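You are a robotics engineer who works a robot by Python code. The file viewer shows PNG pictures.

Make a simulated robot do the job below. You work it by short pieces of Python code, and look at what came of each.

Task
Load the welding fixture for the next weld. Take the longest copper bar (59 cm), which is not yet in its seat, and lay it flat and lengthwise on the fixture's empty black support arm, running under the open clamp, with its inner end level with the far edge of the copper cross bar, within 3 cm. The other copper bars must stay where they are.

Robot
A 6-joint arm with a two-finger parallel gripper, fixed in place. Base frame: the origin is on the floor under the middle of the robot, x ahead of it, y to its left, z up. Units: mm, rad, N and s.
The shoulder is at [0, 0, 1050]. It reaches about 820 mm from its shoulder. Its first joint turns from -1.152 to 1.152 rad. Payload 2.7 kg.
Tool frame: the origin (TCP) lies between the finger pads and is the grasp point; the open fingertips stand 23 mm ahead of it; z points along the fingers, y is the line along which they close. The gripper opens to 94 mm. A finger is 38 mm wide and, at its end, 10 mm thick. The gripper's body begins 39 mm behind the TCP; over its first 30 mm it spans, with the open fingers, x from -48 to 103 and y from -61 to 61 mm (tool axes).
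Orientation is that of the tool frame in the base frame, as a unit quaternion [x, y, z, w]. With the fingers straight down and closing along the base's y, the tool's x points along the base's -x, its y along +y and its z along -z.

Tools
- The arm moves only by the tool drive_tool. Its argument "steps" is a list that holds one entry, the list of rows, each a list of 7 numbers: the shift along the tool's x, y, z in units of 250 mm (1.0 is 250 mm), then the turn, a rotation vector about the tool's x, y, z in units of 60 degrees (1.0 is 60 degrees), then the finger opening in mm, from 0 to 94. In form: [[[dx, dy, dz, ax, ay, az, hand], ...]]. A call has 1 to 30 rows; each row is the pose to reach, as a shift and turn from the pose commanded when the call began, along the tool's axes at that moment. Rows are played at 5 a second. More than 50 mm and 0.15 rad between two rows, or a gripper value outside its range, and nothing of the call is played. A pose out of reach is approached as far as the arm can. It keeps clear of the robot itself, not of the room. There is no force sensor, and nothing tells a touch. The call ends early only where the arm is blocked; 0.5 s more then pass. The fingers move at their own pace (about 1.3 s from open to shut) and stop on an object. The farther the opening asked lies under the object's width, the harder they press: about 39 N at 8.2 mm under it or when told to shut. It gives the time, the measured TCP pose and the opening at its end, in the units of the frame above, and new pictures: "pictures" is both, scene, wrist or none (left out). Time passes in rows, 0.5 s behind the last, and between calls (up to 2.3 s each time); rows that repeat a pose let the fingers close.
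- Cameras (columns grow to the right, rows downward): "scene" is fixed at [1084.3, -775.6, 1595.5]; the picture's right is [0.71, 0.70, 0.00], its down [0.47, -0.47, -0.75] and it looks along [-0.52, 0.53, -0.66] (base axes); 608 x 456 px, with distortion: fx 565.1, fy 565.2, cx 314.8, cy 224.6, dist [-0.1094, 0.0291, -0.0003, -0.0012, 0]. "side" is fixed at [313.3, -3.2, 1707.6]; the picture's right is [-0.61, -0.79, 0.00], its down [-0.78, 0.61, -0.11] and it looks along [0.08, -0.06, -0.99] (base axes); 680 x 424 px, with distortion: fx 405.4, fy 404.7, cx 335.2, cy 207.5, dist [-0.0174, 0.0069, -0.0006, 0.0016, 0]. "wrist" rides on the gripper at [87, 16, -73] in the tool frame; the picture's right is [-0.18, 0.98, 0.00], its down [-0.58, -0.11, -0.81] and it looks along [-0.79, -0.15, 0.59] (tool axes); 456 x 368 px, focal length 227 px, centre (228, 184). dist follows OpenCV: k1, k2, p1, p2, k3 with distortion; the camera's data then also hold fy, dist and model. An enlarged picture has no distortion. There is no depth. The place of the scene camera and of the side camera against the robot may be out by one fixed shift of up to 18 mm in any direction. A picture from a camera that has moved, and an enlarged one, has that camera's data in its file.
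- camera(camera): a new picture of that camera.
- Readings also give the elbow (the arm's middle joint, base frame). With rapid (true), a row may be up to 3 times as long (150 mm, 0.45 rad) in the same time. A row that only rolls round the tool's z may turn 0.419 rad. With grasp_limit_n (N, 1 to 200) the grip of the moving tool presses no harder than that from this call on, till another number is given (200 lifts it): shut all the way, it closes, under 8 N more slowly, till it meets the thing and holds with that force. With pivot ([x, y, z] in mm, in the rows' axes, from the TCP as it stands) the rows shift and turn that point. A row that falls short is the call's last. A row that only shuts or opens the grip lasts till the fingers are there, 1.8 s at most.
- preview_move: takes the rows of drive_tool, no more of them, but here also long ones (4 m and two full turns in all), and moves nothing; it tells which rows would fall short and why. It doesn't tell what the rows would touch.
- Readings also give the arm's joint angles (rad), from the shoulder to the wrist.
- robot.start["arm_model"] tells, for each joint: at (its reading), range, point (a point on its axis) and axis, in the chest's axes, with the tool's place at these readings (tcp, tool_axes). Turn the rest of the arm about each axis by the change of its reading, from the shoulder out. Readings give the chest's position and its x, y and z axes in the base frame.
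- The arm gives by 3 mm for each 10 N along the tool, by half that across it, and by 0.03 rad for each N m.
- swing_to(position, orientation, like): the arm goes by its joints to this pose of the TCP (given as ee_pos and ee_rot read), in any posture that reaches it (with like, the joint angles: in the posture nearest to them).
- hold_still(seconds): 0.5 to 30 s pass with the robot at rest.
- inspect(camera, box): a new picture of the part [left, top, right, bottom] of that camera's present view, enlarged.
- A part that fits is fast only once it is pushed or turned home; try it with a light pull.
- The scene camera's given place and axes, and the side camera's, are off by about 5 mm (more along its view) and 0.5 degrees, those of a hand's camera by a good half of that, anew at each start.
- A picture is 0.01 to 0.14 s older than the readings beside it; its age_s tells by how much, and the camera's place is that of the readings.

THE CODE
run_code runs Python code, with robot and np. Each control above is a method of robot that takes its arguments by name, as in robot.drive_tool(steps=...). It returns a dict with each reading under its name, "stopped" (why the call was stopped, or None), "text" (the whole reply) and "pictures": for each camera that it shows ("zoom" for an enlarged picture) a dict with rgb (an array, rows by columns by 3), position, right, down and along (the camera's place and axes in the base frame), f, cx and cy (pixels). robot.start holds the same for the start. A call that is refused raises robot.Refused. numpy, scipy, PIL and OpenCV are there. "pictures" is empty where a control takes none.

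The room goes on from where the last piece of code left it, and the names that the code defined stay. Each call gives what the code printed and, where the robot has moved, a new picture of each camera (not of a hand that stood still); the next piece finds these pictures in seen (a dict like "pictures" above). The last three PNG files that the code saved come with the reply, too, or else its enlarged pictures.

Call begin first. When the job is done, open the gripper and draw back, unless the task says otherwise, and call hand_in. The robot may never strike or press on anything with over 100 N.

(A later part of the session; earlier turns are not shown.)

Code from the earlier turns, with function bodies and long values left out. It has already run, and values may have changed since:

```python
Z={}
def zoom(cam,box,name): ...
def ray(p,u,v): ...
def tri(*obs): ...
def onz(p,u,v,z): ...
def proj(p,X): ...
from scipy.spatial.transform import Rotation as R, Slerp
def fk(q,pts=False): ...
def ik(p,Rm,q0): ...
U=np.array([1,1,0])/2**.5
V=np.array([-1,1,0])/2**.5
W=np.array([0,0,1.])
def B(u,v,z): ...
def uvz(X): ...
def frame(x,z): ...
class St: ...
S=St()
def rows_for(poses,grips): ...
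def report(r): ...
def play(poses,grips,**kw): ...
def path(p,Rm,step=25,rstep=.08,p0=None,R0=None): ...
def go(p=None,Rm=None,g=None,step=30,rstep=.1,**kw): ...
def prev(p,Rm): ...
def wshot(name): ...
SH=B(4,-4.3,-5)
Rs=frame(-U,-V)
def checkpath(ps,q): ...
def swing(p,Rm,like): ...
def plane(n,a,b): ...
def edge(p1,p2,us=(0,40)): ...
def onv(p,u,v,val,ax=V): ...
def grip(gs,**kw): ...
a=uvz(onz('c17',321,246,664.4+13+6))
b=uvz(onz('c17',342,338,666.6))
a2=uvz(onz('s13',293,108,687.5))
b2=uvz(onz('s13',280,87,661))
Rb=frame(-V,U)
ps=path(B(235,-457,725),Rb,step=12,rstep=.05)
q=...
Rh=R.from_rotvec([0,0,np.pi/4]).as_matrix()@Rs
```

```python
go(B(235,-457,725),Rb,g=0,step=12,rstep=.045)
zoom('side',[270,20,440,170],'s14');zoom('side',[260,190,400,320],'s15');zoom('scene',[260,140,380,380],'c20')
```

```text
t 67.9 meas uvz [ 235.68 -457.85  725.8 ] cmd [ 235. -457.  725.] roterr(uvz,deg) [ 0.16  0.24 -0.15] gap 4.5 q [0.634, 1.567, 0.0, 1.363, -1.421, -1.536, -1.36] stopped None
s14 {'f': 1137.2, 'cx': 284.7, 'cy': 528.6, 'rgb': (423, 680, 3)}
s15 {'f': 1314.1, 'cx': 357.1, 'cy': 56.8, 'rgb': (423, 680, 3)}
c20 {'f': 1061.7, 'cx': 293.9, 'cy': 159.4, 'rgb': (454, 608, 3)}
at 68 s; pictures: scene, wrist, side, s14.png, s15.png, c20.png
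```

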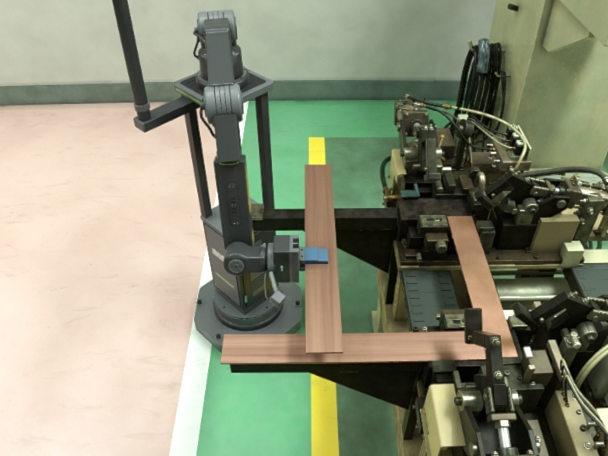

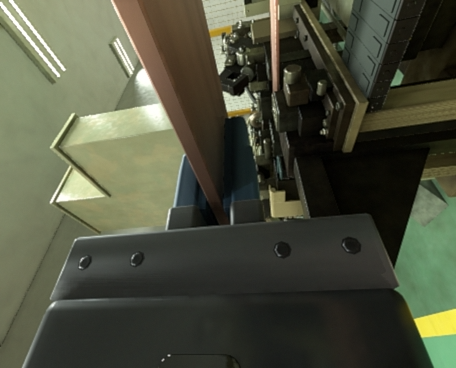

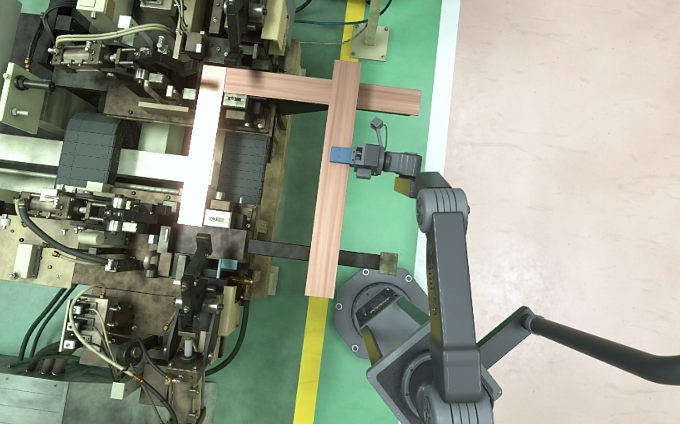

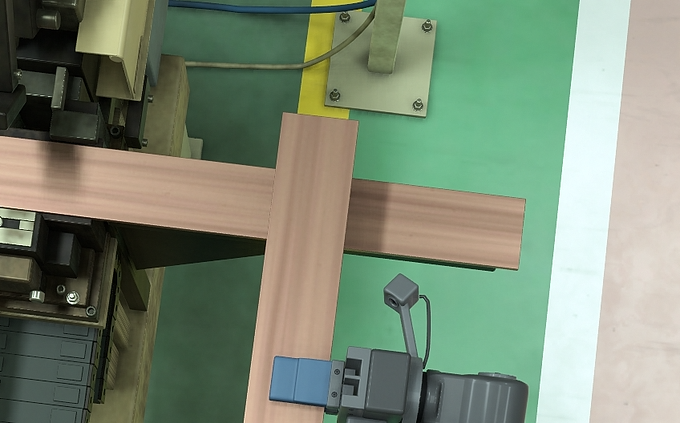

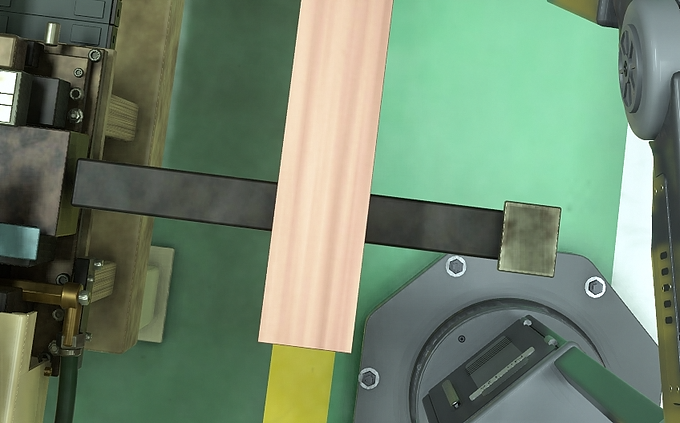

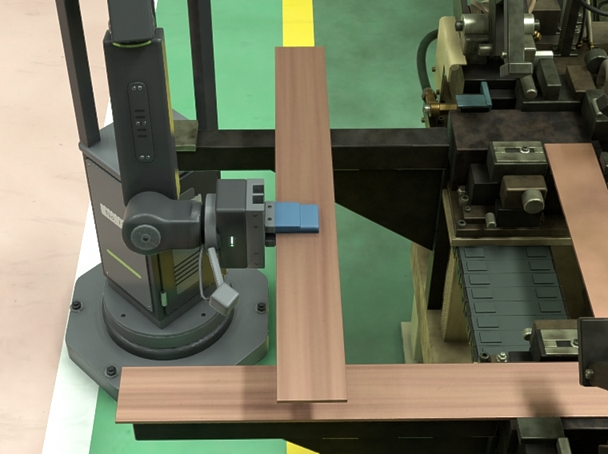

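```python
cs={}
for n,o in dict(a=[('c20',277,401),('s14',358,121)],b=[('c20',347,400),('s14',283,113)],c=[('c20',275,47),('s15',350,352)],d=[('c20',324,47),('s15',259,342)]).items():
    X,e=tri(*o);cs[n]=uvz(X+SH);print(n,cs[n],e)
Rt=R.from_rotvec(U*np.radians(-1.4)).as_matrix()@Rb
go(B(235,-457,668),Rt,g=0,step=8)
zoom('scene',[280,185,370,255],'c21');zoom('scene',[280,315,370,385],'c22');zoom('wrist',[190,150,330,240],'wK')
```

```text
a [ 213.2  -703.21  727.84] [2.7, 2.7]
b [ 281.12 -702.35  727.69] [2.4, 2.4]
c [ 209.85 -115.45  728.62] [4.7, 4.7]
d [ 277.23 -114.28  727.66] [4.0, 4.0]
t 70.7 meas uvz [ 235.47 -457.92  668.  ] cmd [ 235. -457.  668.] roterr(uvz,deg) [0.06 0.06 0.03] gap 4.5 q [0.632, 1.766, 0.0, 1.126, -1.422, -1.531, -1.347] stopped None
c21 {'f': 3662.8, 'cx': 237.4, 'cy': 257.2, 'rgb': (454, 608, 3)}
c22 {'f': 3599.8, 'cx': 237.7, 'cy': -577.9, 'rgb': (454, 608, 3)}
wK {'f': 739.7, 'cx': 123.8, 'cy': 148.2, 'rgb': (368, 456, 3)}
at 71 s; pictures: scene, wrist, side, c21.png, c22.png, wK.png
```

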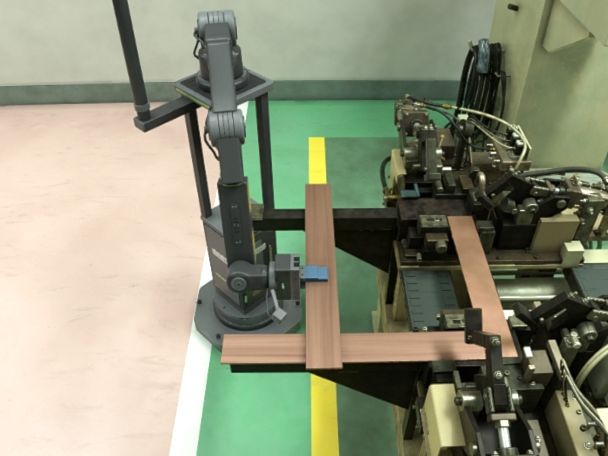

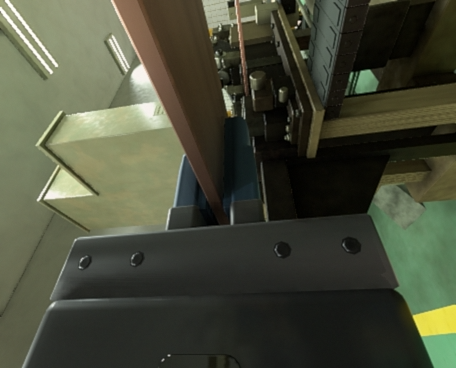

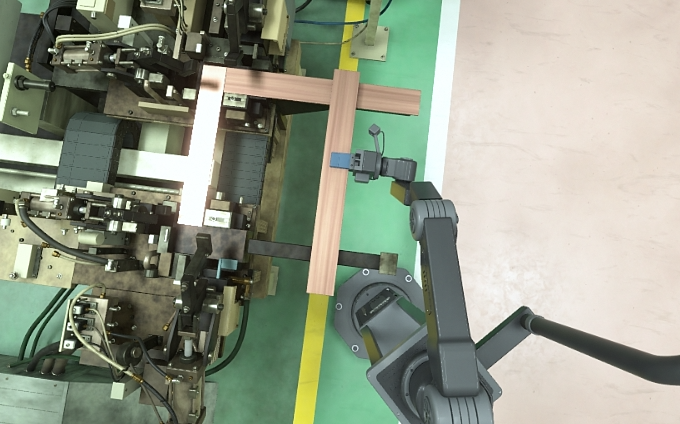

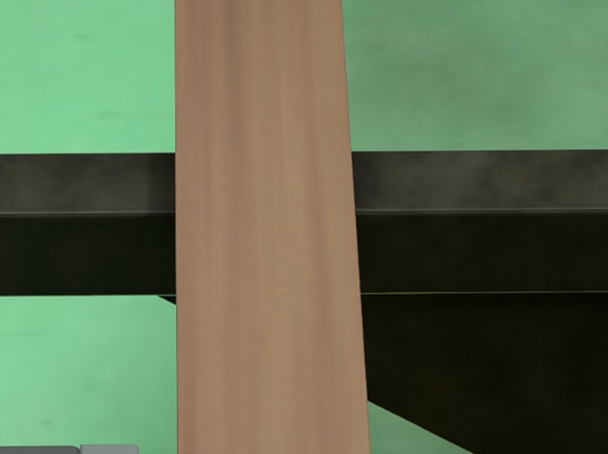

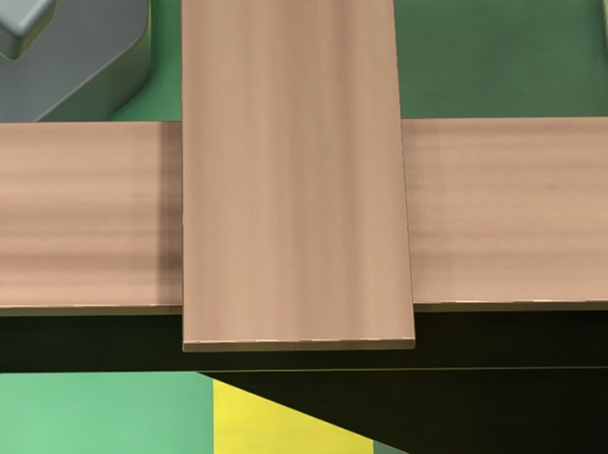

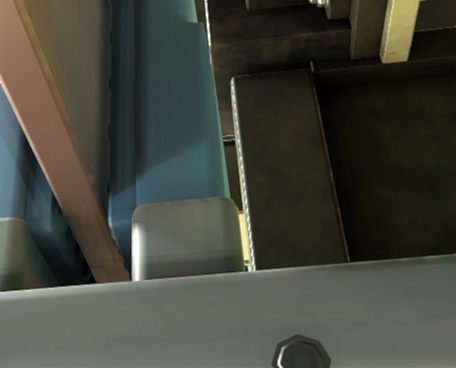

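```python
Rt=R.from_rotvec(U*np.radians(-1.75)).as_matrix()@Rb
go(B(235,-457,657.5),Rt,g=0,step=2.5)
zoom('scene',[280,315,370,385],'c23')
grip([4,7,10,13,16,20,26,34,44,44])
zoom('scene',[280,315,370,385],'c24');zoom('wrist',[170,90,300,230],'wL')
```

```text
t 72.5 meas uvz [ 235.11 -457.71  657.7 ] cmd [ 235.  -457.   657.5] roterr(uvz,deg) [-0.06  0.12 -0.23] gap 4.5 q [0.632, 1.808, 0.0, 1.068, -1.421, -1.529, -1.342] stopped None
c23 {'f': 3599.8, 'cx': 237.7, 'cy': -577.9, 'rgb': (454, 608, 3)}
t 76.2 meas uvz [ 234.48 -456.93  657.8 ] cmd [ 235.  -457.   657.5] roterr(uvz,deg) [-0.01 -0.2  -0.15] gap 43.8 q [0.632, 1.812, 0.0, 1.066, -1.421, -1.534, -1.34] stopped None
c24 {'f': 3599.8, 'cx': 237.7, 'cy': -577.9, 'rgb': (454, 608, 3)}
wL {'f': 596.9, 'cx': 209.6, 'cy': 247.1, 'rgb': (368, 456, 3)}
at 76 s; pictures: scene, wrist, side, c23.png, c24.png, wL.png
```

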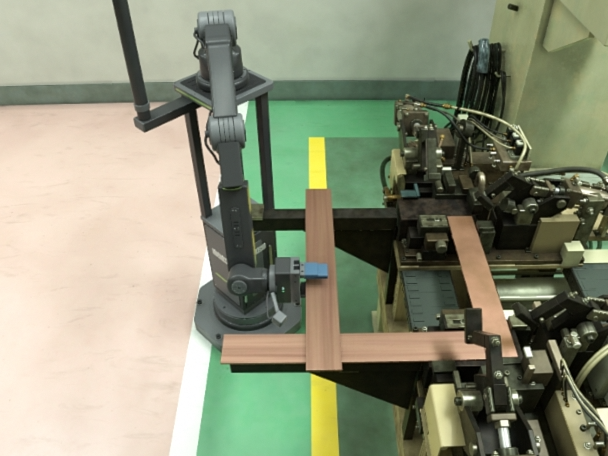

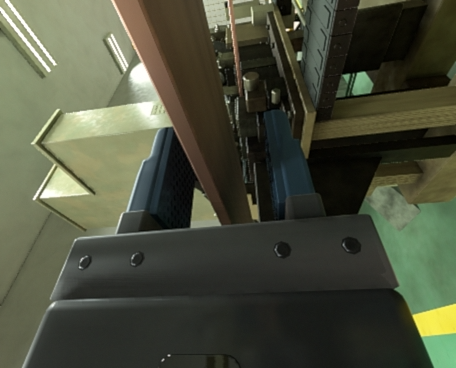

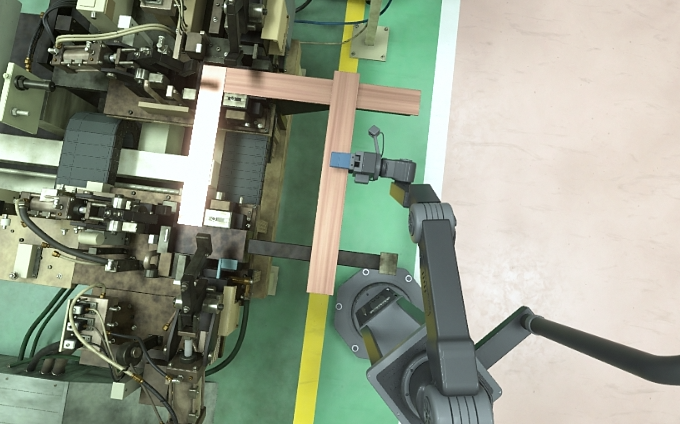

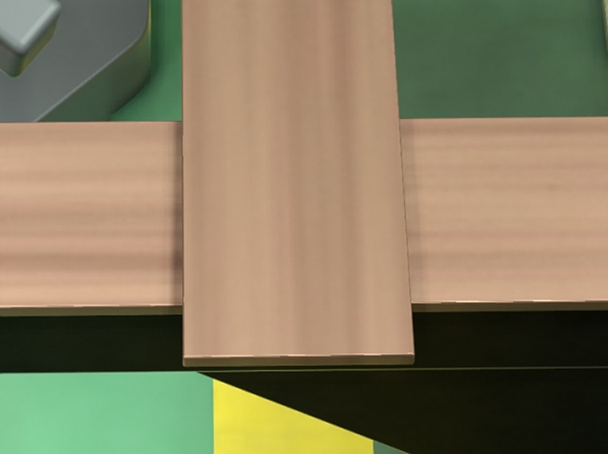

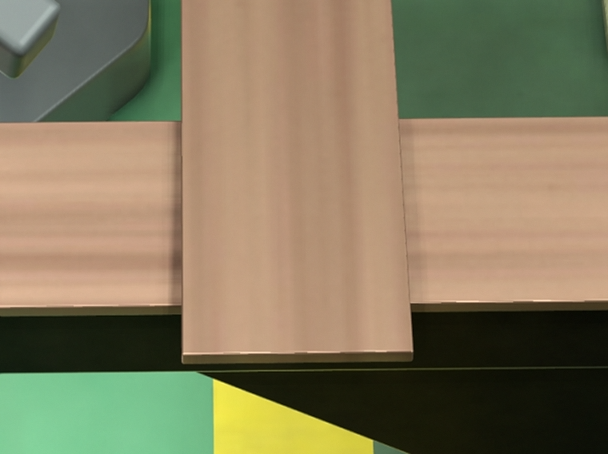

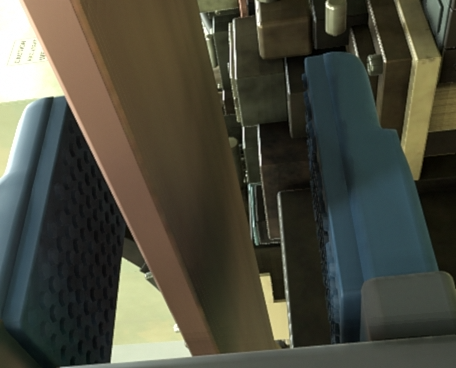

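```python
go(B(155,-457,657.5),Rt,g=44,step=15)
go(B(155,-457,840),Rb,g=94,step=30)
Rd=frame(-V,-W)
tp=B(245,-409,820)
qt,e=ik(tp,Rd,[0.15,1.0,0,1.5,0,0.5,-2.5]);print(qt,e)
qa=np.array(S.last['joint angles'])
for s in np.linspace(0,1,9):
    T,Ro,pts=fk(qa+s*(qt-qa),True);print(uvz(T),uvz(pts[5]),uvz(T+Ro@np.array([100,16,-73])))
zoom('side',[290,50,400,120],'s16');zoom('side',[270,240,380,310],'s17');zoom('scene',[280,165,370,235],'c25')
```

```text
t 78.3 meas uvz [ 155.63 -456.44  657.3 ] cmd [ 155.  -457.   657.5] roterr(uvz,deg) [-0.01 -0.2  -0.15] gap 43.8 q [0.826, 1.805, 0.0, 1.094, -1.607, -1.583, -1.358] stopped None
t 80.6 meas uvz [ 154.86 -457.36  839.7 ] cmd [ 155. -457.  840.] roterr(uvz,deg) [ 0.01  0.18 -0.15] gap 94.2 q [0.826, 1.215, 0.0, 1.698, -1.609, -1.576, -1.342] stopped None
[ 0.14  0.87  0.    1.64  0.    0.63 -2.5 ] 1.3348064763987678e-13
[ 154.96 -457.98  841.38] [ -17.04 -457.62  841.99] [  81.68 -557.82  825.6 ]
[ 177.89 -498.79  825.88] [  12.75 -467.73  862.61] [  89.9  -585.21  845.23]
[ 190.61 -532.98  815.48] [  44.17 -473.23  883.07] [  99.82 -602.31  865.84]
[ 196.01 -555.13  809.31] [  76.81 -474.04  903.1 ] [ 112.44 -609.79  884.22]
[ 197.97 -561.21  805.89] [ 110.27 -470.13  922.49] [ 128.11 -608.46  897.94]
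[ 200.77 -549.02  804.23] [ 144.19 -461.56  941.09] [ 147.03 -598.59  905.42]
[ 208.21 -518.3   804.57] [ 178.18 -448.43  958.85] [ 169.6  -579.63  906.22]
[ 222.79 -470.58  808.78] [ 211.91 -430.86  975.78] [ 196.61 -550.3   901.23]
[ 245. -409.  820.] [ 245.03 -409.    992.  ] [ 229. -509.  893.]
s16 {'f': 2436.3, 'cx': 281.9, 'cy': 950.1, 'rgb': (423, 680, 3)}
s17 {'f': 2439.3, 'cx': 402.0, 'cy': -196.2, 'rgb': (423, 680, 3)}
c25 {'f': 3658.2, 'cx': 237.5, 'cy': 386.8, 'rgb': (454, 608, 3)}
at 81 s; pictures: scene, wrist, side, s16.png, s17.png, c25.png
```

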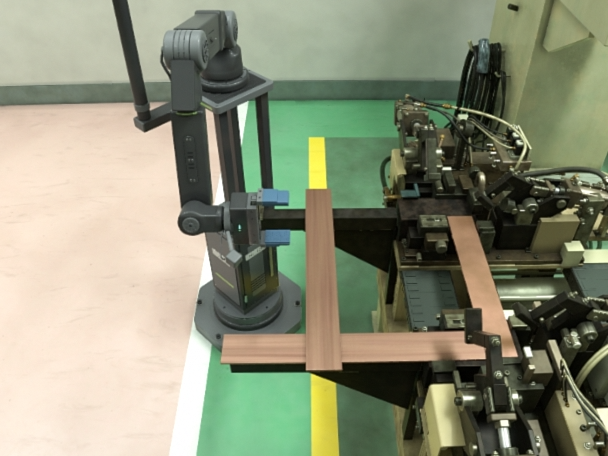

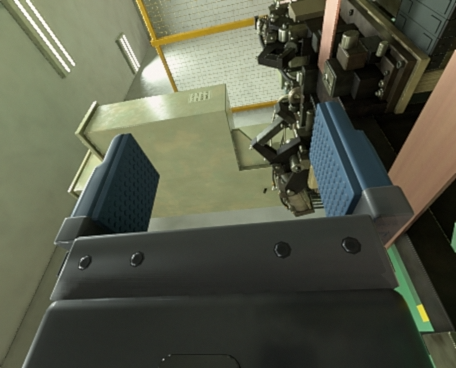

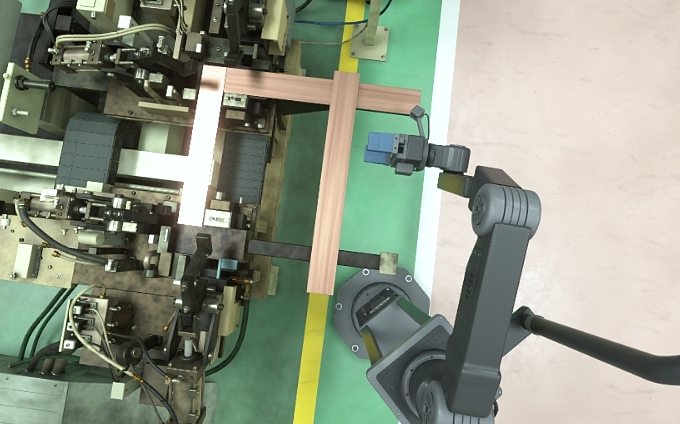

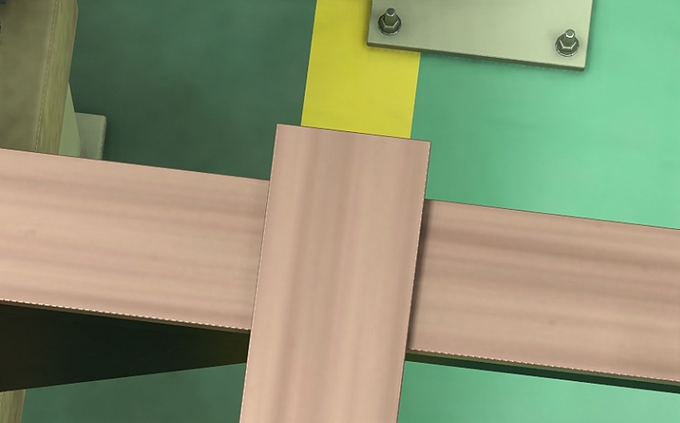

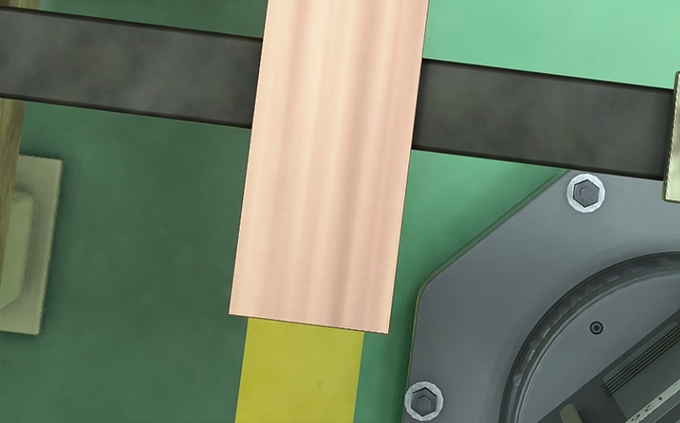

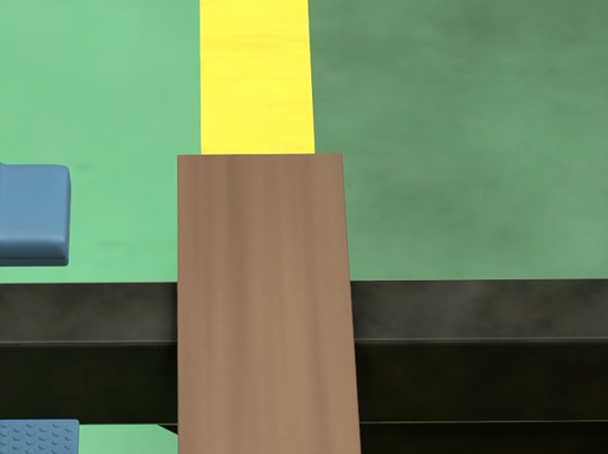

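```python
cs={}
for n,o in dict(a=[('c24',182,354),('s16',430,142)],b=[('c24',412,352),('s16',277,124)],c=[('c25',178,155),('s17',388,333)],d=[('c25',342,154),('s17',229,314)]).items():
    X,e=tri(*o);cs[n]=uvz(X+SH);print(n,cs[n],e)
ctr=np.mean(list(cs.values()),0);print(ctr, (cs['c']+cs['d']-cs['a']-cs['b'])/2)
swing(tp,Rd,qt)
wshot('wM');zoom('wrist',[140,0,320,145],'wM1');zoom('wrist',[170,110,300,215],'wM2')
```

```text
a [ 213.12 -701.49  669.01] [2.8, 2.8]
b [ 281.52 -701.27  669.09] [2.5, 2.5]
c [ 210.84 -113.86  648.1 ] [4.3, 4.3]
d [ 279.12 -113.43  648.12] [4.1, 4.1]
[ 246.15 -407.51  658.58] [ -2.34 587.74 -20.94]
t 84.3 meas uvz [ 245.51 -409.27  820.2 ] cmd [ 245. -409.  820.] roterr(uvz,deg) [-0.04  0.11 -0.03] gap 94.2 q [0.143, 0.874, 0.0, 1.635, 0.002, 0.635, -2.499] stopped None
wM1 {'f': 575.3, 'cx': 222.9, 'cy': 466.1, 'rgb': (368, 456, 3)}
wM2 {'f': 795.9, 'cx': 203.5, 'cy': 259.4, 'rgb': (368, 456, 3)}
at 84 s; pictures: scene, wrist, side, wM1.png, wM2.png
```

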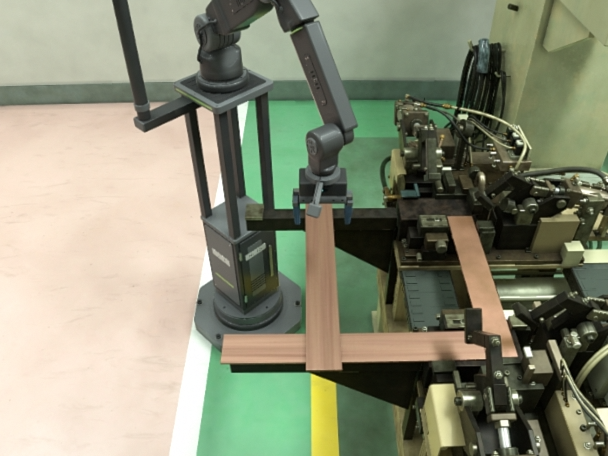

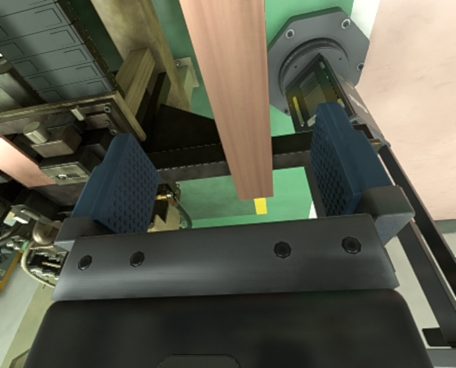

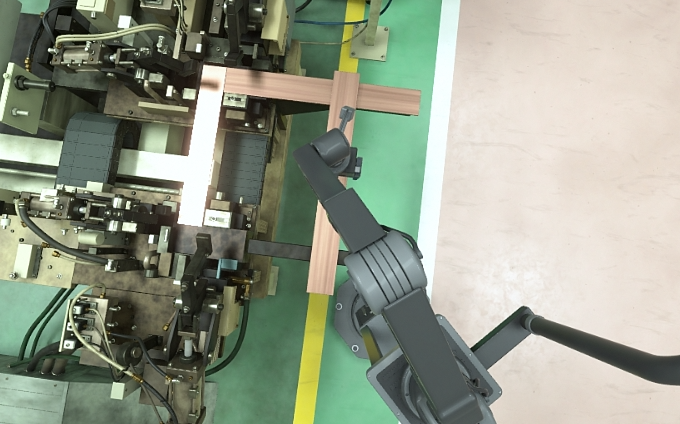

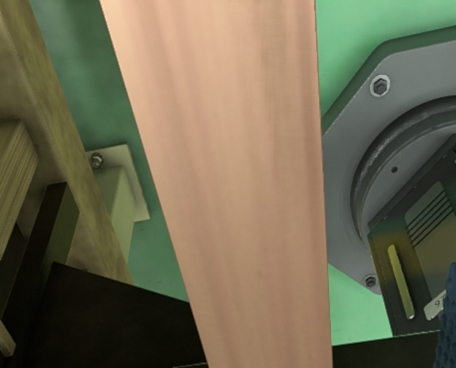

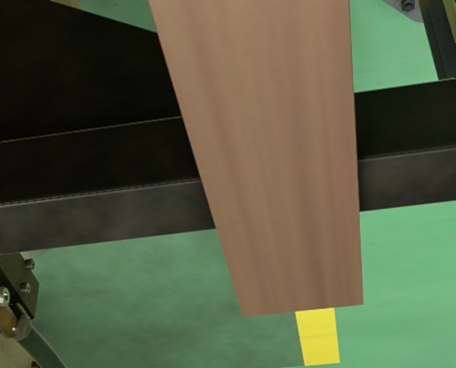

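```python
print(uvz(onz('wM2',244,316,649)),uvz(onz('wM2',363,305,649)),uvz(onz('wM1',102,0,660)),uvz(onz('wM1',315,0,660)))
Rg=R.from_rotvec(U*np.radians(-1.9)).as_matrix()@R.from_rotvec([0,0,np.radians(0.2)]).as_matrix()@Rd
go(B(245.5,-408,705),Rg,g=94,step=25)
wshot('wN');zoom('wrist',[90,0,340,200],'wN1')
zoom('scene',[270,215,380,300],'c26')
```

```text
[ 276.   -109.91  649.  ] [ 208.39 -108.87  649.  ] [ 277.42 -443.12  660.  ] [ 209.21 -430.31  660.  ]
t 86.3 meas uvz [ 245.93 -408.71  706.4 ] cmd [ 245.5 -408.   705. ] roterr(uvz,deg) [0.22 0.17 0.13] gap 94.2 q [0.134, 1.159, 0.0, 1.538, -0.049, 0.426, -2.449] stopped None
wN1 {'f': 414.2, 'cx': 251.7, 'cy': 335.6, 'rgb': (368, 456, 3)}
c26 {'f': 3008.5, 'cx': 249.1, 'cy': 51.2, 'rgb': (454, 608, 3)}
at 86 s; pictures: scene, wrist, side, wN1.png, c26.png
```

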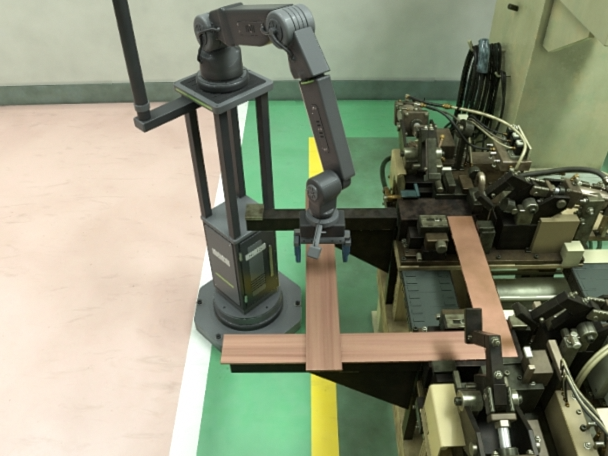

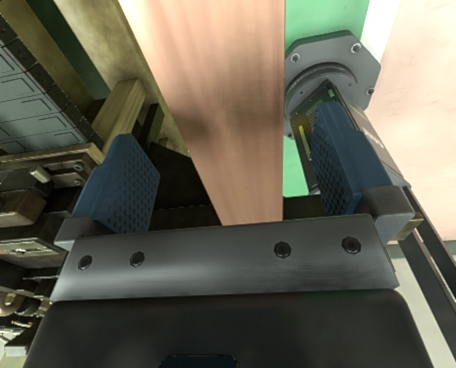

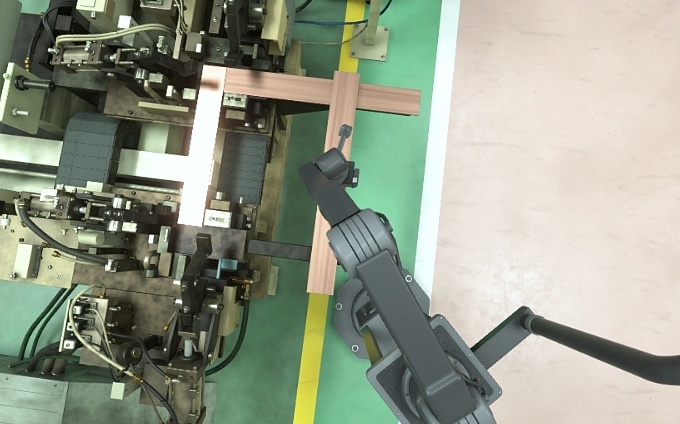

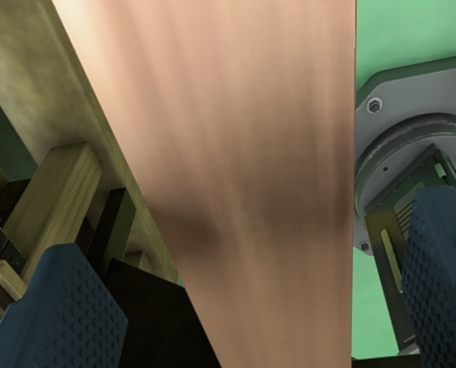

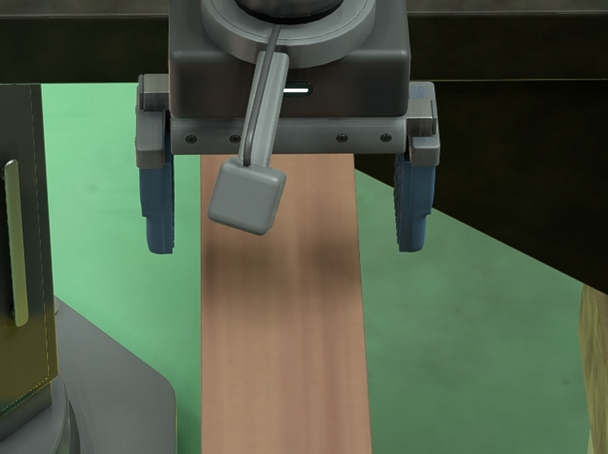

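```python
print(uvz(onz('wN1',64,0,661)),uvz(onz('wN1',355,0,661)),uvz(onz('wN1',221,366,654)),uvz(onz('wN1',351,366,654)))
go(B(244.5,-406,654),Rg,g=94,step=12)
grip([84,78,74,70,66,60,50,0,0,0])
zoom('wrist',[100,90,350,240],'wO')
go(B(244.5,-406,670),Rg,g=0,step=4)
zoom('wrist',[100,90,350,240],'wP')
r=robot.hold_still(seconds=4);report(r)
zoom('wrist',[100,90,350,240],'wQ');zoom('scene',[280,315,370,385],'c27');zoom('scene',[280,165,370,235],'c28')
```

```text
[ 276.98 -474.51  661.  ] [ 210.91 -462.51  661.  ] [ 280.03 -310.15  654.  ] [ 209.67 -297.47  654.  ]
t 88.0 meas uvz [ 243.46 -406.09  653.1 ] cmd [ 244.5 -406.   654. ] roterr(uvz,deg) [0.22 0.17 0.13] gap 94.2 q [0.134, 1.299, 0.0, 1.445, -0.054, 0.377, -2.443] stopped None
t 90.9 meas uvz [ 243.88 -406.94  654.9 ] cmd [ 244.5 -406.   654. ] roterr(uvz,deg) [-0.19  0.25 -0.02] gap 68.8 q [0.134, 1.297, 0.0, 1.454, -0.066, 0.365, -2.429] stopped None
wO {'f': 414.2, 'cx': 233.5, 'cy': 218.7, 'rgb': (368, 456, 3)}
t 92.5 meas uvz [ 242.75 -405.53  670.4 ] cmd [ 244.5 -406.   670. ] roterr(uvz,deg) [-0.19  0.25 -0.02] gap 68.8 q [0.133, 1.25, 0.0, 1.494, -0.066, 0.374, -2.429] stopped None
wP {'f': 414.2, 'cx': 233.5, 'cy': 218.7, 'rgb': (368, 456, 3)}
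t 96.5 meas uvz [ 242.89 -405.81  670.  ] cmd [ 244.5 -406.   670. ] roterr(uvz,deg) [-0.19  0.25 -0.02] gap 68.8 q [0.133, 1.25, 0.0, 1.492, -0.066, 0.374, -2.429] stopped None
wQ {'f': 414.2, 'cx': 233.5, 'cy': 218.7, 'rgb': (368, 456, 3)}
c27 {'f': 3599.8, 'cx': 237.7, 'cy': -577.9, 'rgb': (454, 608, 3)}
c28 {'f': 3658.2, 'cx': 237.5, 'cy': 386.8, 'rgb': (454, 608, 3)}
at 97 s; pictures: scene, wrist, side, wQ.png, c27.png, c28.png
```

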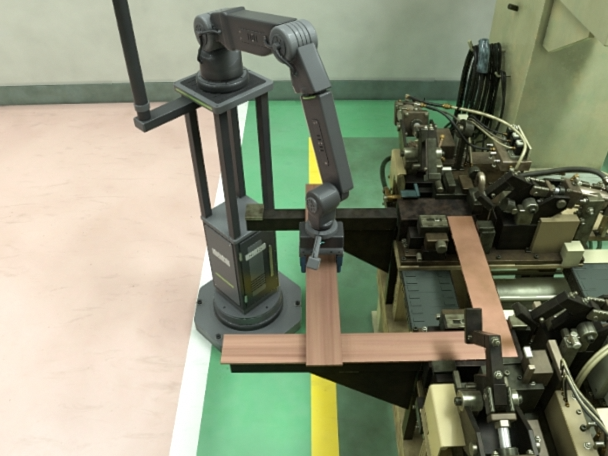

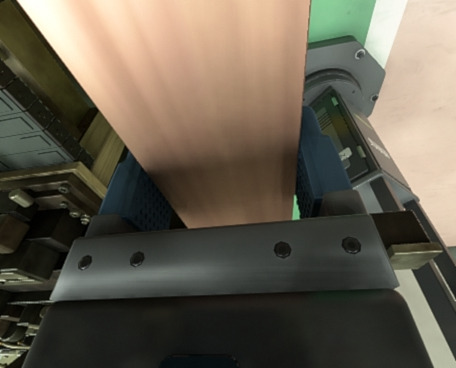

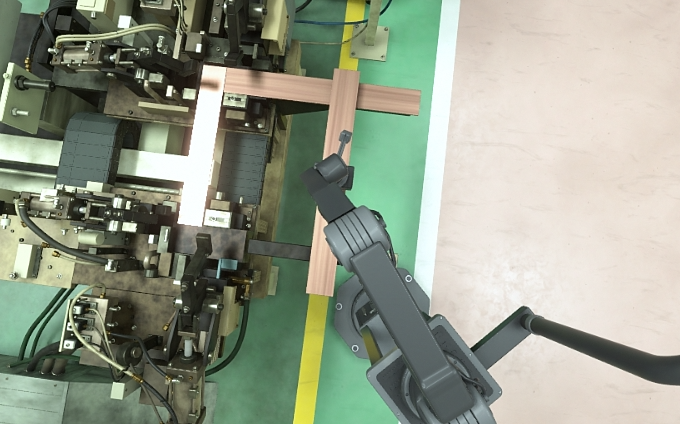

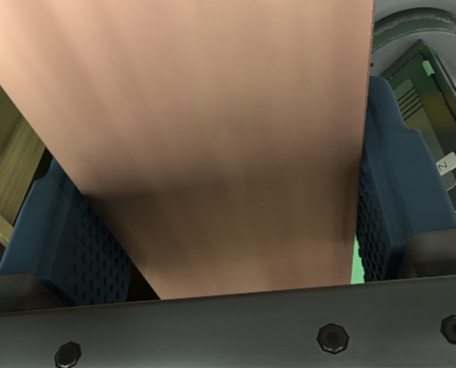

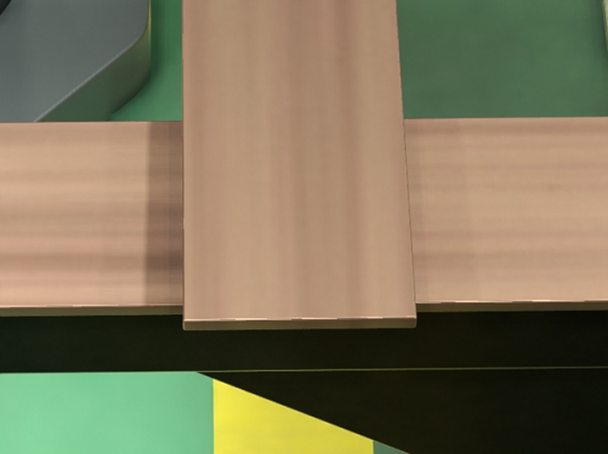

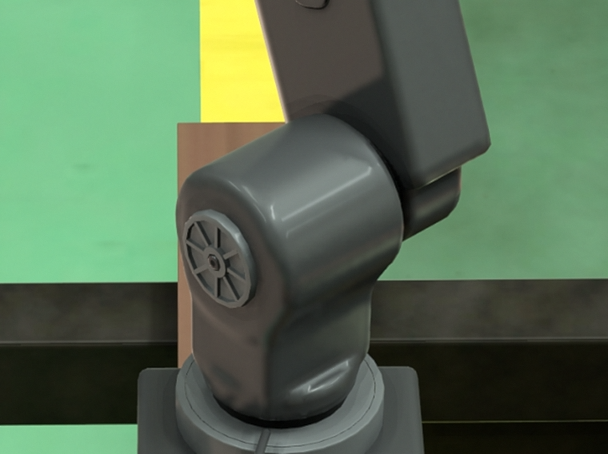

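```python
def edge_x(img,row,x0,x1):
    a=img[row,x0:x1].astype(float);red=a[:,0]-a[:,2];g=np.abs(np.diff(red));i=np.argmax(g);s=slice(max(i-2,0),i+3)
    return x0+.5+(g[s]*np.arange(len(g))[s]).sum()/g[s].sum()
for n in ['wO','wP','wQ']:
    im=Z[n]['rgb'];print(n,[round(edge_x(im,r_,a,b),1) for r_,a,b in [(130,5,70),(170,30,100),(100,345,385),(260,340,365)]])
print('clamp low',onv('wA2',301,303,511,U),onv('wA1',333,280,511,U),onv('wA1',270,335,511,U))
X,e=tri((seen['scene'],222,100),(seen['side'],440,316));print('plate corner',uvz(X+SH),e)
Rf=frame(-U,-W)
q=np.array(S.last['joint angles'])
for p in [(244,-406,700),(195,-406,700),(280,-330,700),(295,-270,700),(300,-211,700),(260,-211,700),(337,-211,700),(337,-211,657)]:
    q,e=ik(B(*p),Rd if p[0]==244 else Rf,q);print(p,q,round(e,2))
zoom('scene',[395,170,600,370],'c29');zoom('side',[110,40,330,290],'s18')
```

```text
wO [np.float64(33.8), np.float64(63.3), np.float64(366.8), np.float64(352.3)]
wP [np.float64(34.3), np.float64(63.4), np.float64(367.1), np.float64(352.2)]
wQ [np.float64(33.9), np.float64(63.4), np.float64(366.7), np.float64(352.2)]
clamp low [ 511.   -189.51  732.5 ] [ 511.   -189.31  733.65] [ 511.   -229.37  767.88]
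plate corner [  12.9  -130.71  929.  ] [1.0, 1.0]
(244, -406, 700) [ 0.14  1.18  0.    1.52  0.    0.45 -2.5 ] 0.0
(195, -406, 700) [ 0.23  1.14  0.    1.62  0.    0.38 -1.01] 0.0
(280, -330, 700) [-0.03  1.12  0.    1.7   0.    0.33 -0.75] 0.0
(295, -270, 700) [-0.17  1.08  0.    1.83  0.    0.23 -0.62] 0.0
(300, -211, 700) [-0.31  1.05  0.    1.95  0.    0.14 -0.48] 0.0
(260, -211, 700) [-0.25  1.03  0.    2.07  0.    0.04 -0.53] 0.0
(337, -211, 700) [-0.35  1.08  0.    1.84  0.    0.23 -0.43] 0.0
(337, -211, 657) [-0.35  1.21  0.    1.75  0.    0.18 -0.43] 0.0
c29 {'f': 1240.6, 'cx': -109.3, 'cy': 123.2, 'rgb': (454, 608, 3)}
s18 {'f': 680.1, 'cx': 535.0, 'cy': 283.5, 'rgb': (423, 680, 3)}
at 97 s; pictures: c29.png, s18.png
```

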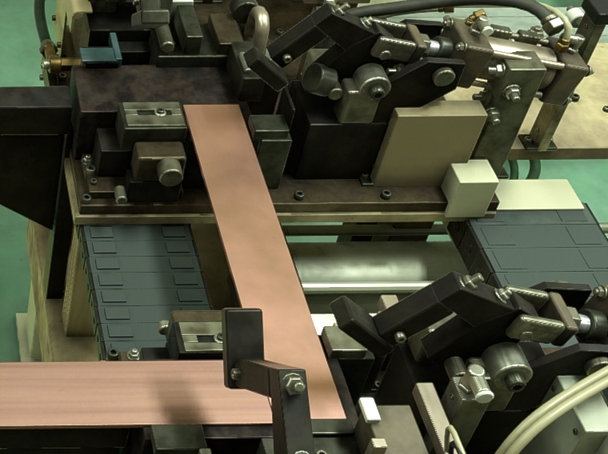

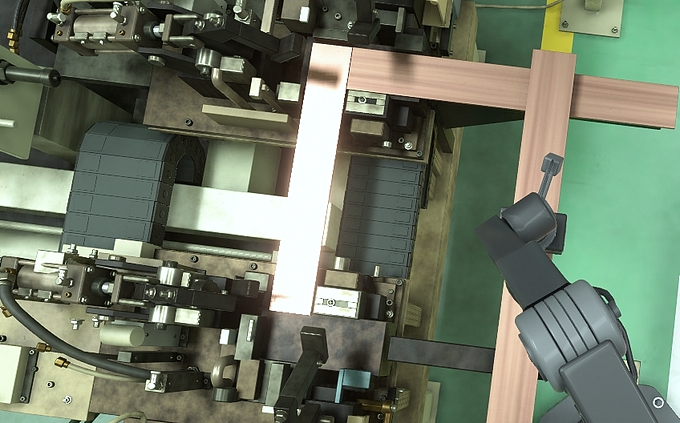

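```python
go(B(235,-406,697),Rd,g=0,step=8)
Rh=R.from_rotvec([0,0,-np.pi/4]).as_matrix()@Rd
go(B(205,-406,697),Rh,g=0,step=12,rstep=.05)
go(B(195,-406,697),Rf,g=0,step=12,rstep=.05)
zoom('scene',[150,225,260,305],'c30');zoom('scene',[385,225,495,305],'c31');zoom('side',[210,130,320,200],'s19')
```

```text
t 98.1 meas uvz [ 235.4  -405.95  696.4 ] cmd [ 235. -406.  697.] roterr(uvz,deg) [-0.13  0.32 -0.03] gap 68.8 q [0.157, 1.176, 0.0, 1.532, -0.007, 0.435, -2.508] stopped None
t 103.5 meas uvz [ 204.42 -406.23  695.9 ] cmd [ 205. -406.  697.] roterr(uvz,deg) [ 0.11  0.11 -0.16] gap 68.8 q [0.211, 1.152, 0.0, 1.599, 0.0, 0.394, -1.778] stopped None
t 108.6 meas uvz [ 193.75 -406.44  696.6 ] cmd [ 195. -406.  697.] roterr(uvz,deg) [-0.36  0.03  0.28] gap 68.8 q [0.23, 1.145, 0.0, 1.618, -0.003, 0.374, -1.018] stopped None
c30 {'f': 3077.5, 'cx': 906.6, 'cy': 4.5, 'rgb': (454, 608, 3)}
c31 {'f': 3053.5, 'cx': -380.3, 'cy': 5.5, 'rgb': (454, 608, 3)}
s19 {'f': 2442.1, 'cx': 764.3, 'cy': 468.6, 'rgb': (423, 680, 3)}
at 109 s; pictures: scene, wrist, side, c30.png, c31.png, s19.png
```

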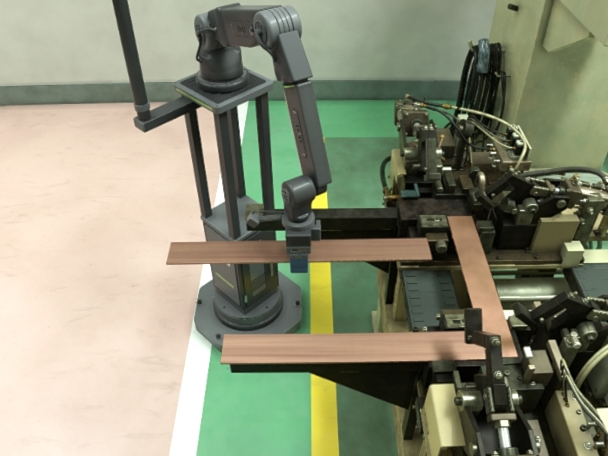

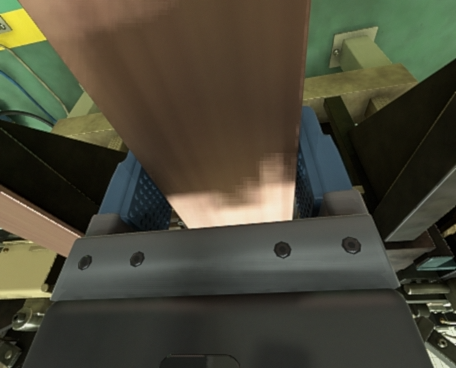

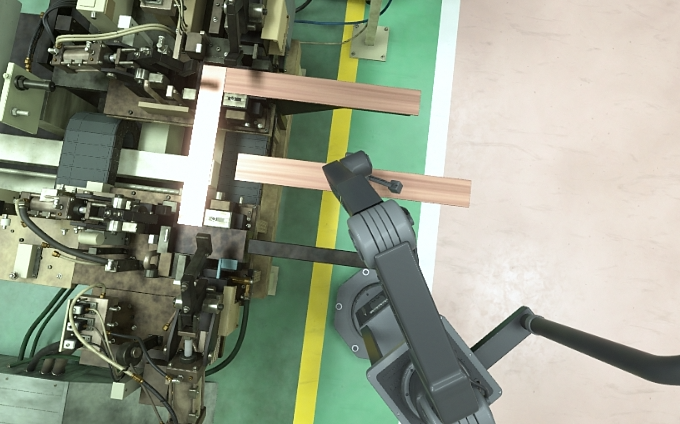

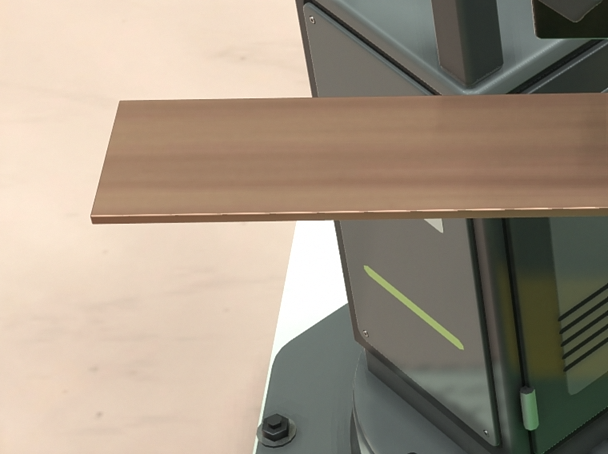

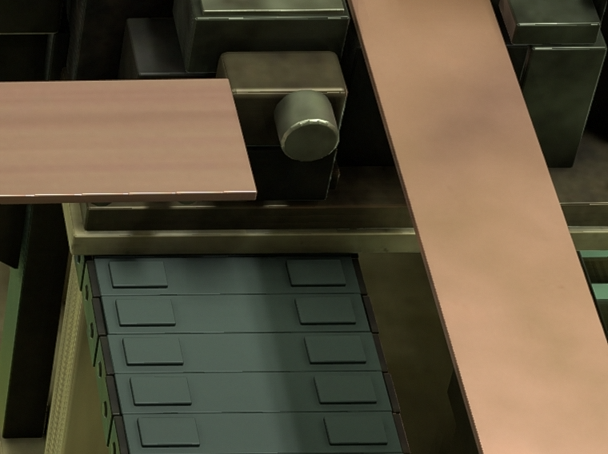

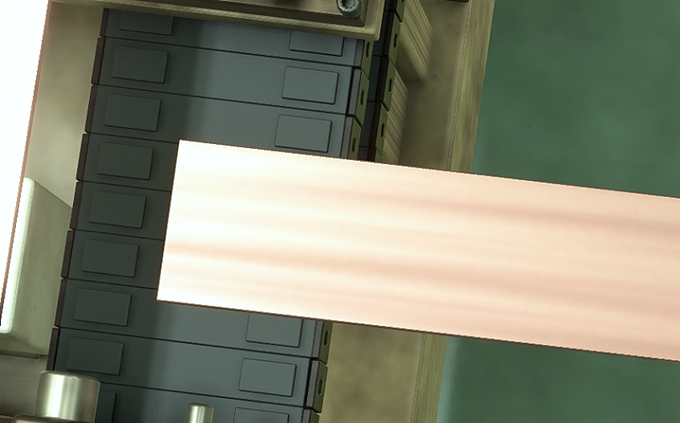

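```python
zoom('side',[400,155,510,225],'s20')
def corner_near(p,u,v):
    import cv2
    g=cv2.cvtColor(Z[p]['rgb'],cv2.COLOR_RGB2GRAY).astype(np.float32)
    return cv2.cornerSubPix(g,np.array([[[u,v]]],np.float32),(5,5),(-1,-1),(3,30,.01))[0,0]
for n,o in dict(a=[('c31',229,79),('s19',157,299)],b=[('c31',256,193),('s19',179,141)]).items():
    X,e=tri(*o);cs[n]=uvz(X+SH);print(n,cs[n],e)
print(proj('s20',B(-105,-436,704)),proj('s20',B(-105,-368,704)))
```

```text
s20 {'f': 2442.1, 'cx': -382.3, 'cy': 317.0, 'rgb': (423, 680, 3)}
a [ 491.34 -371.97  705.09] [2.9, 2.9]
b [ 492.21 -439.21  704.13] [3.1, 3.1]
[453.97 163.17] [439.63 324.53]
at 109 s; pictures: s20.png
```

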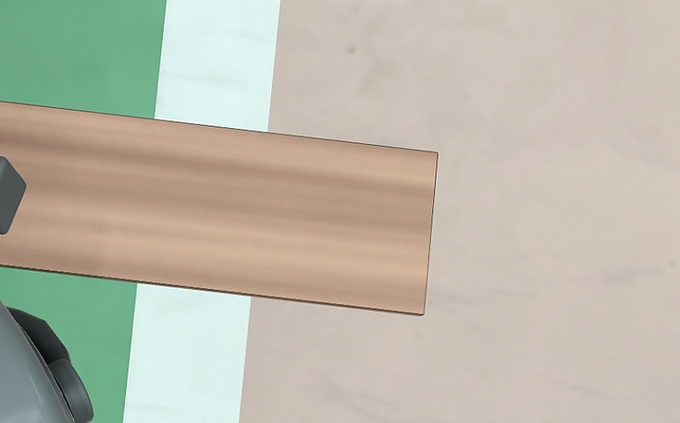

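```python
for n,o in dict(c=[('c30',119,101),('s20',424,313)],d=[('c30',91,215),('s20',438,153)]).items():
    X,e=tri(*o);cs[n]=uvz(X+SH);print(n,cs[n],e)
print(np.mean([cs[k] for k in 'abcd'],0),uvz(S.mp))
go(B(290,-320,692),Rf,g=0,step=14)
zoom('scene',[395,170,515,270],'c32');zoom('side',[160,170,290,270],'s21')
```

```text
c [ -98.21 -376.6   698.98] [3.8, 3.8]
d [ -97.48 -444.    699.49] [3.4, 3.4]
[ 196.97 -407.94  701.92] [ 193.75 -406.44  696.6 ]
t 111.9 meas uvz [ 289.28 -321.1   692.1 ] cmd [ 290. -320.  692.] roterr(uvz,deg) [-0.19 -0.17  0.28] gap 68.8 q [-0.065, 1.136, 0.0, 1.691, -0.003, 0.312, -0.723] stopped None
c32 {'f': 2528.2, 'cx': -331.2, 'cy': 248.1, 'rgb': (454, 608, 3)}
s21 {'f': 1704.4, 'cx': 805.5, 'cy': 158.4, 'rgb': (423, 680, 3)}
at 112 s; pictures: scene, wrist, side, c32.png, s21.png
```

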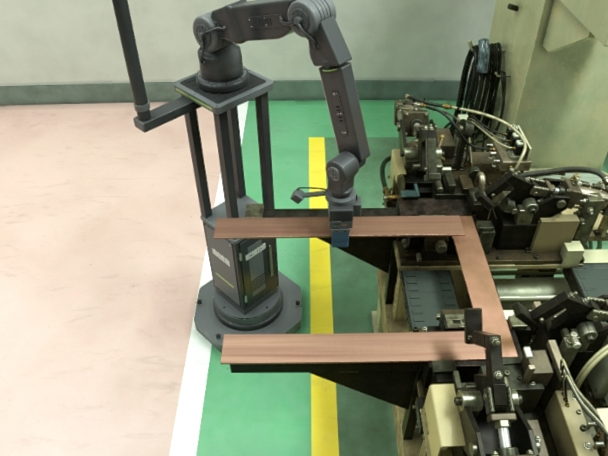

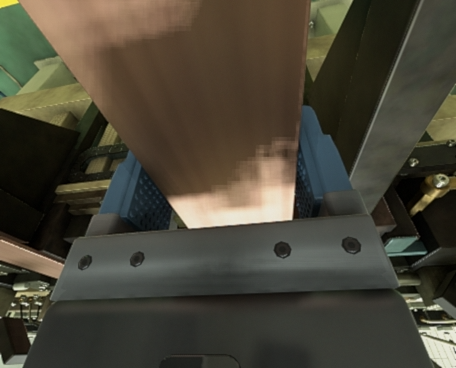

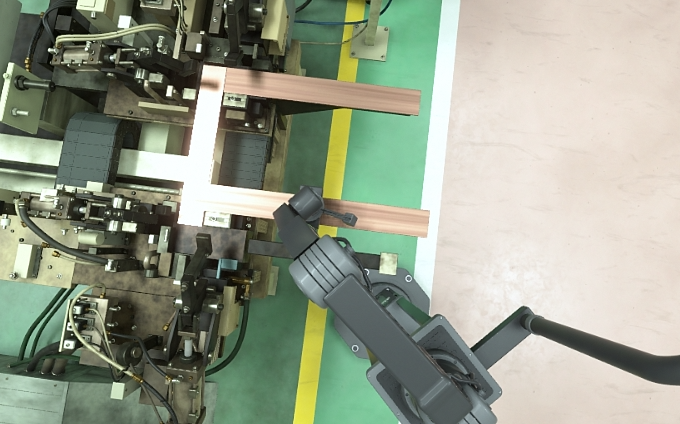

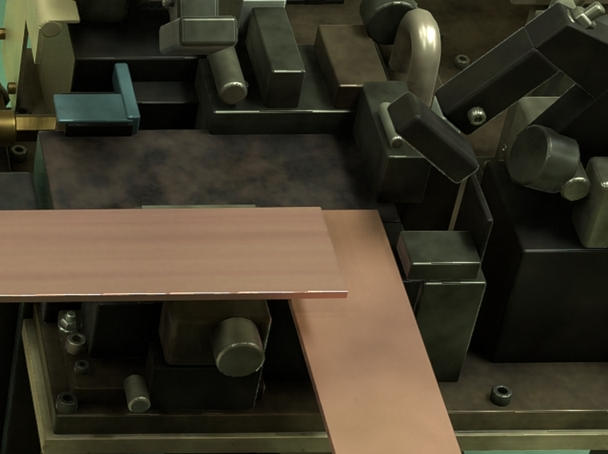

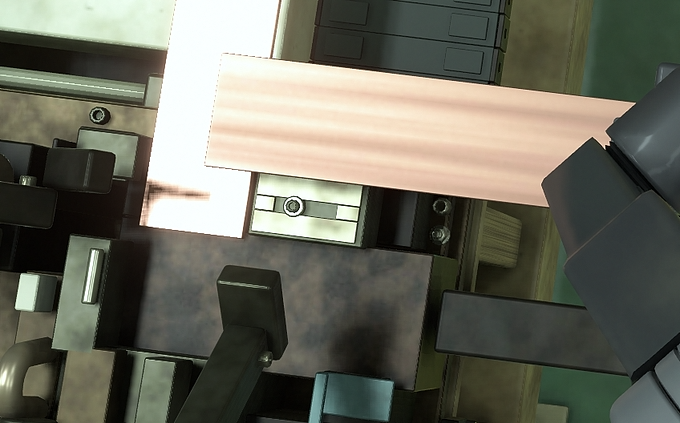

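```python
go(B(305,-210.5,690),Rf,g=0,step=10)
zoom('scene',[380,170,500,260],'c33');zoom('side',[160,195,270,275],'s22');zoom('side',[320,225,430,295],'s23')
```

```text
t 115.6 meas uvz [ 305.05 -211.42  689.9 ] cmd [ 305.  -210.5  690. ] roterr(uvz,deg) [-0.26 -0.02  0.18] gap 68.8 q [-0.312, 1.084, 0.0, 1.925, -0.014, 0.129, -0.463] stopped None
c33 {'f': 2804.6, 'cx': -324.1, 'cy': 275.3, 'rgb': (454, 608, 3)}
s22 {'f': 2130.5, 'cx': 974.6, 'cy': 65.8, 'rgb': (423, 680, 3)}
s23 {'f': 2445.0, 'cx': 99.7, 'cy': -105.9, 'rgb': (423, 680, 3)}
at 116 s; pictures: scene, wrist, side, c33.png, s22.png, s23.png
```

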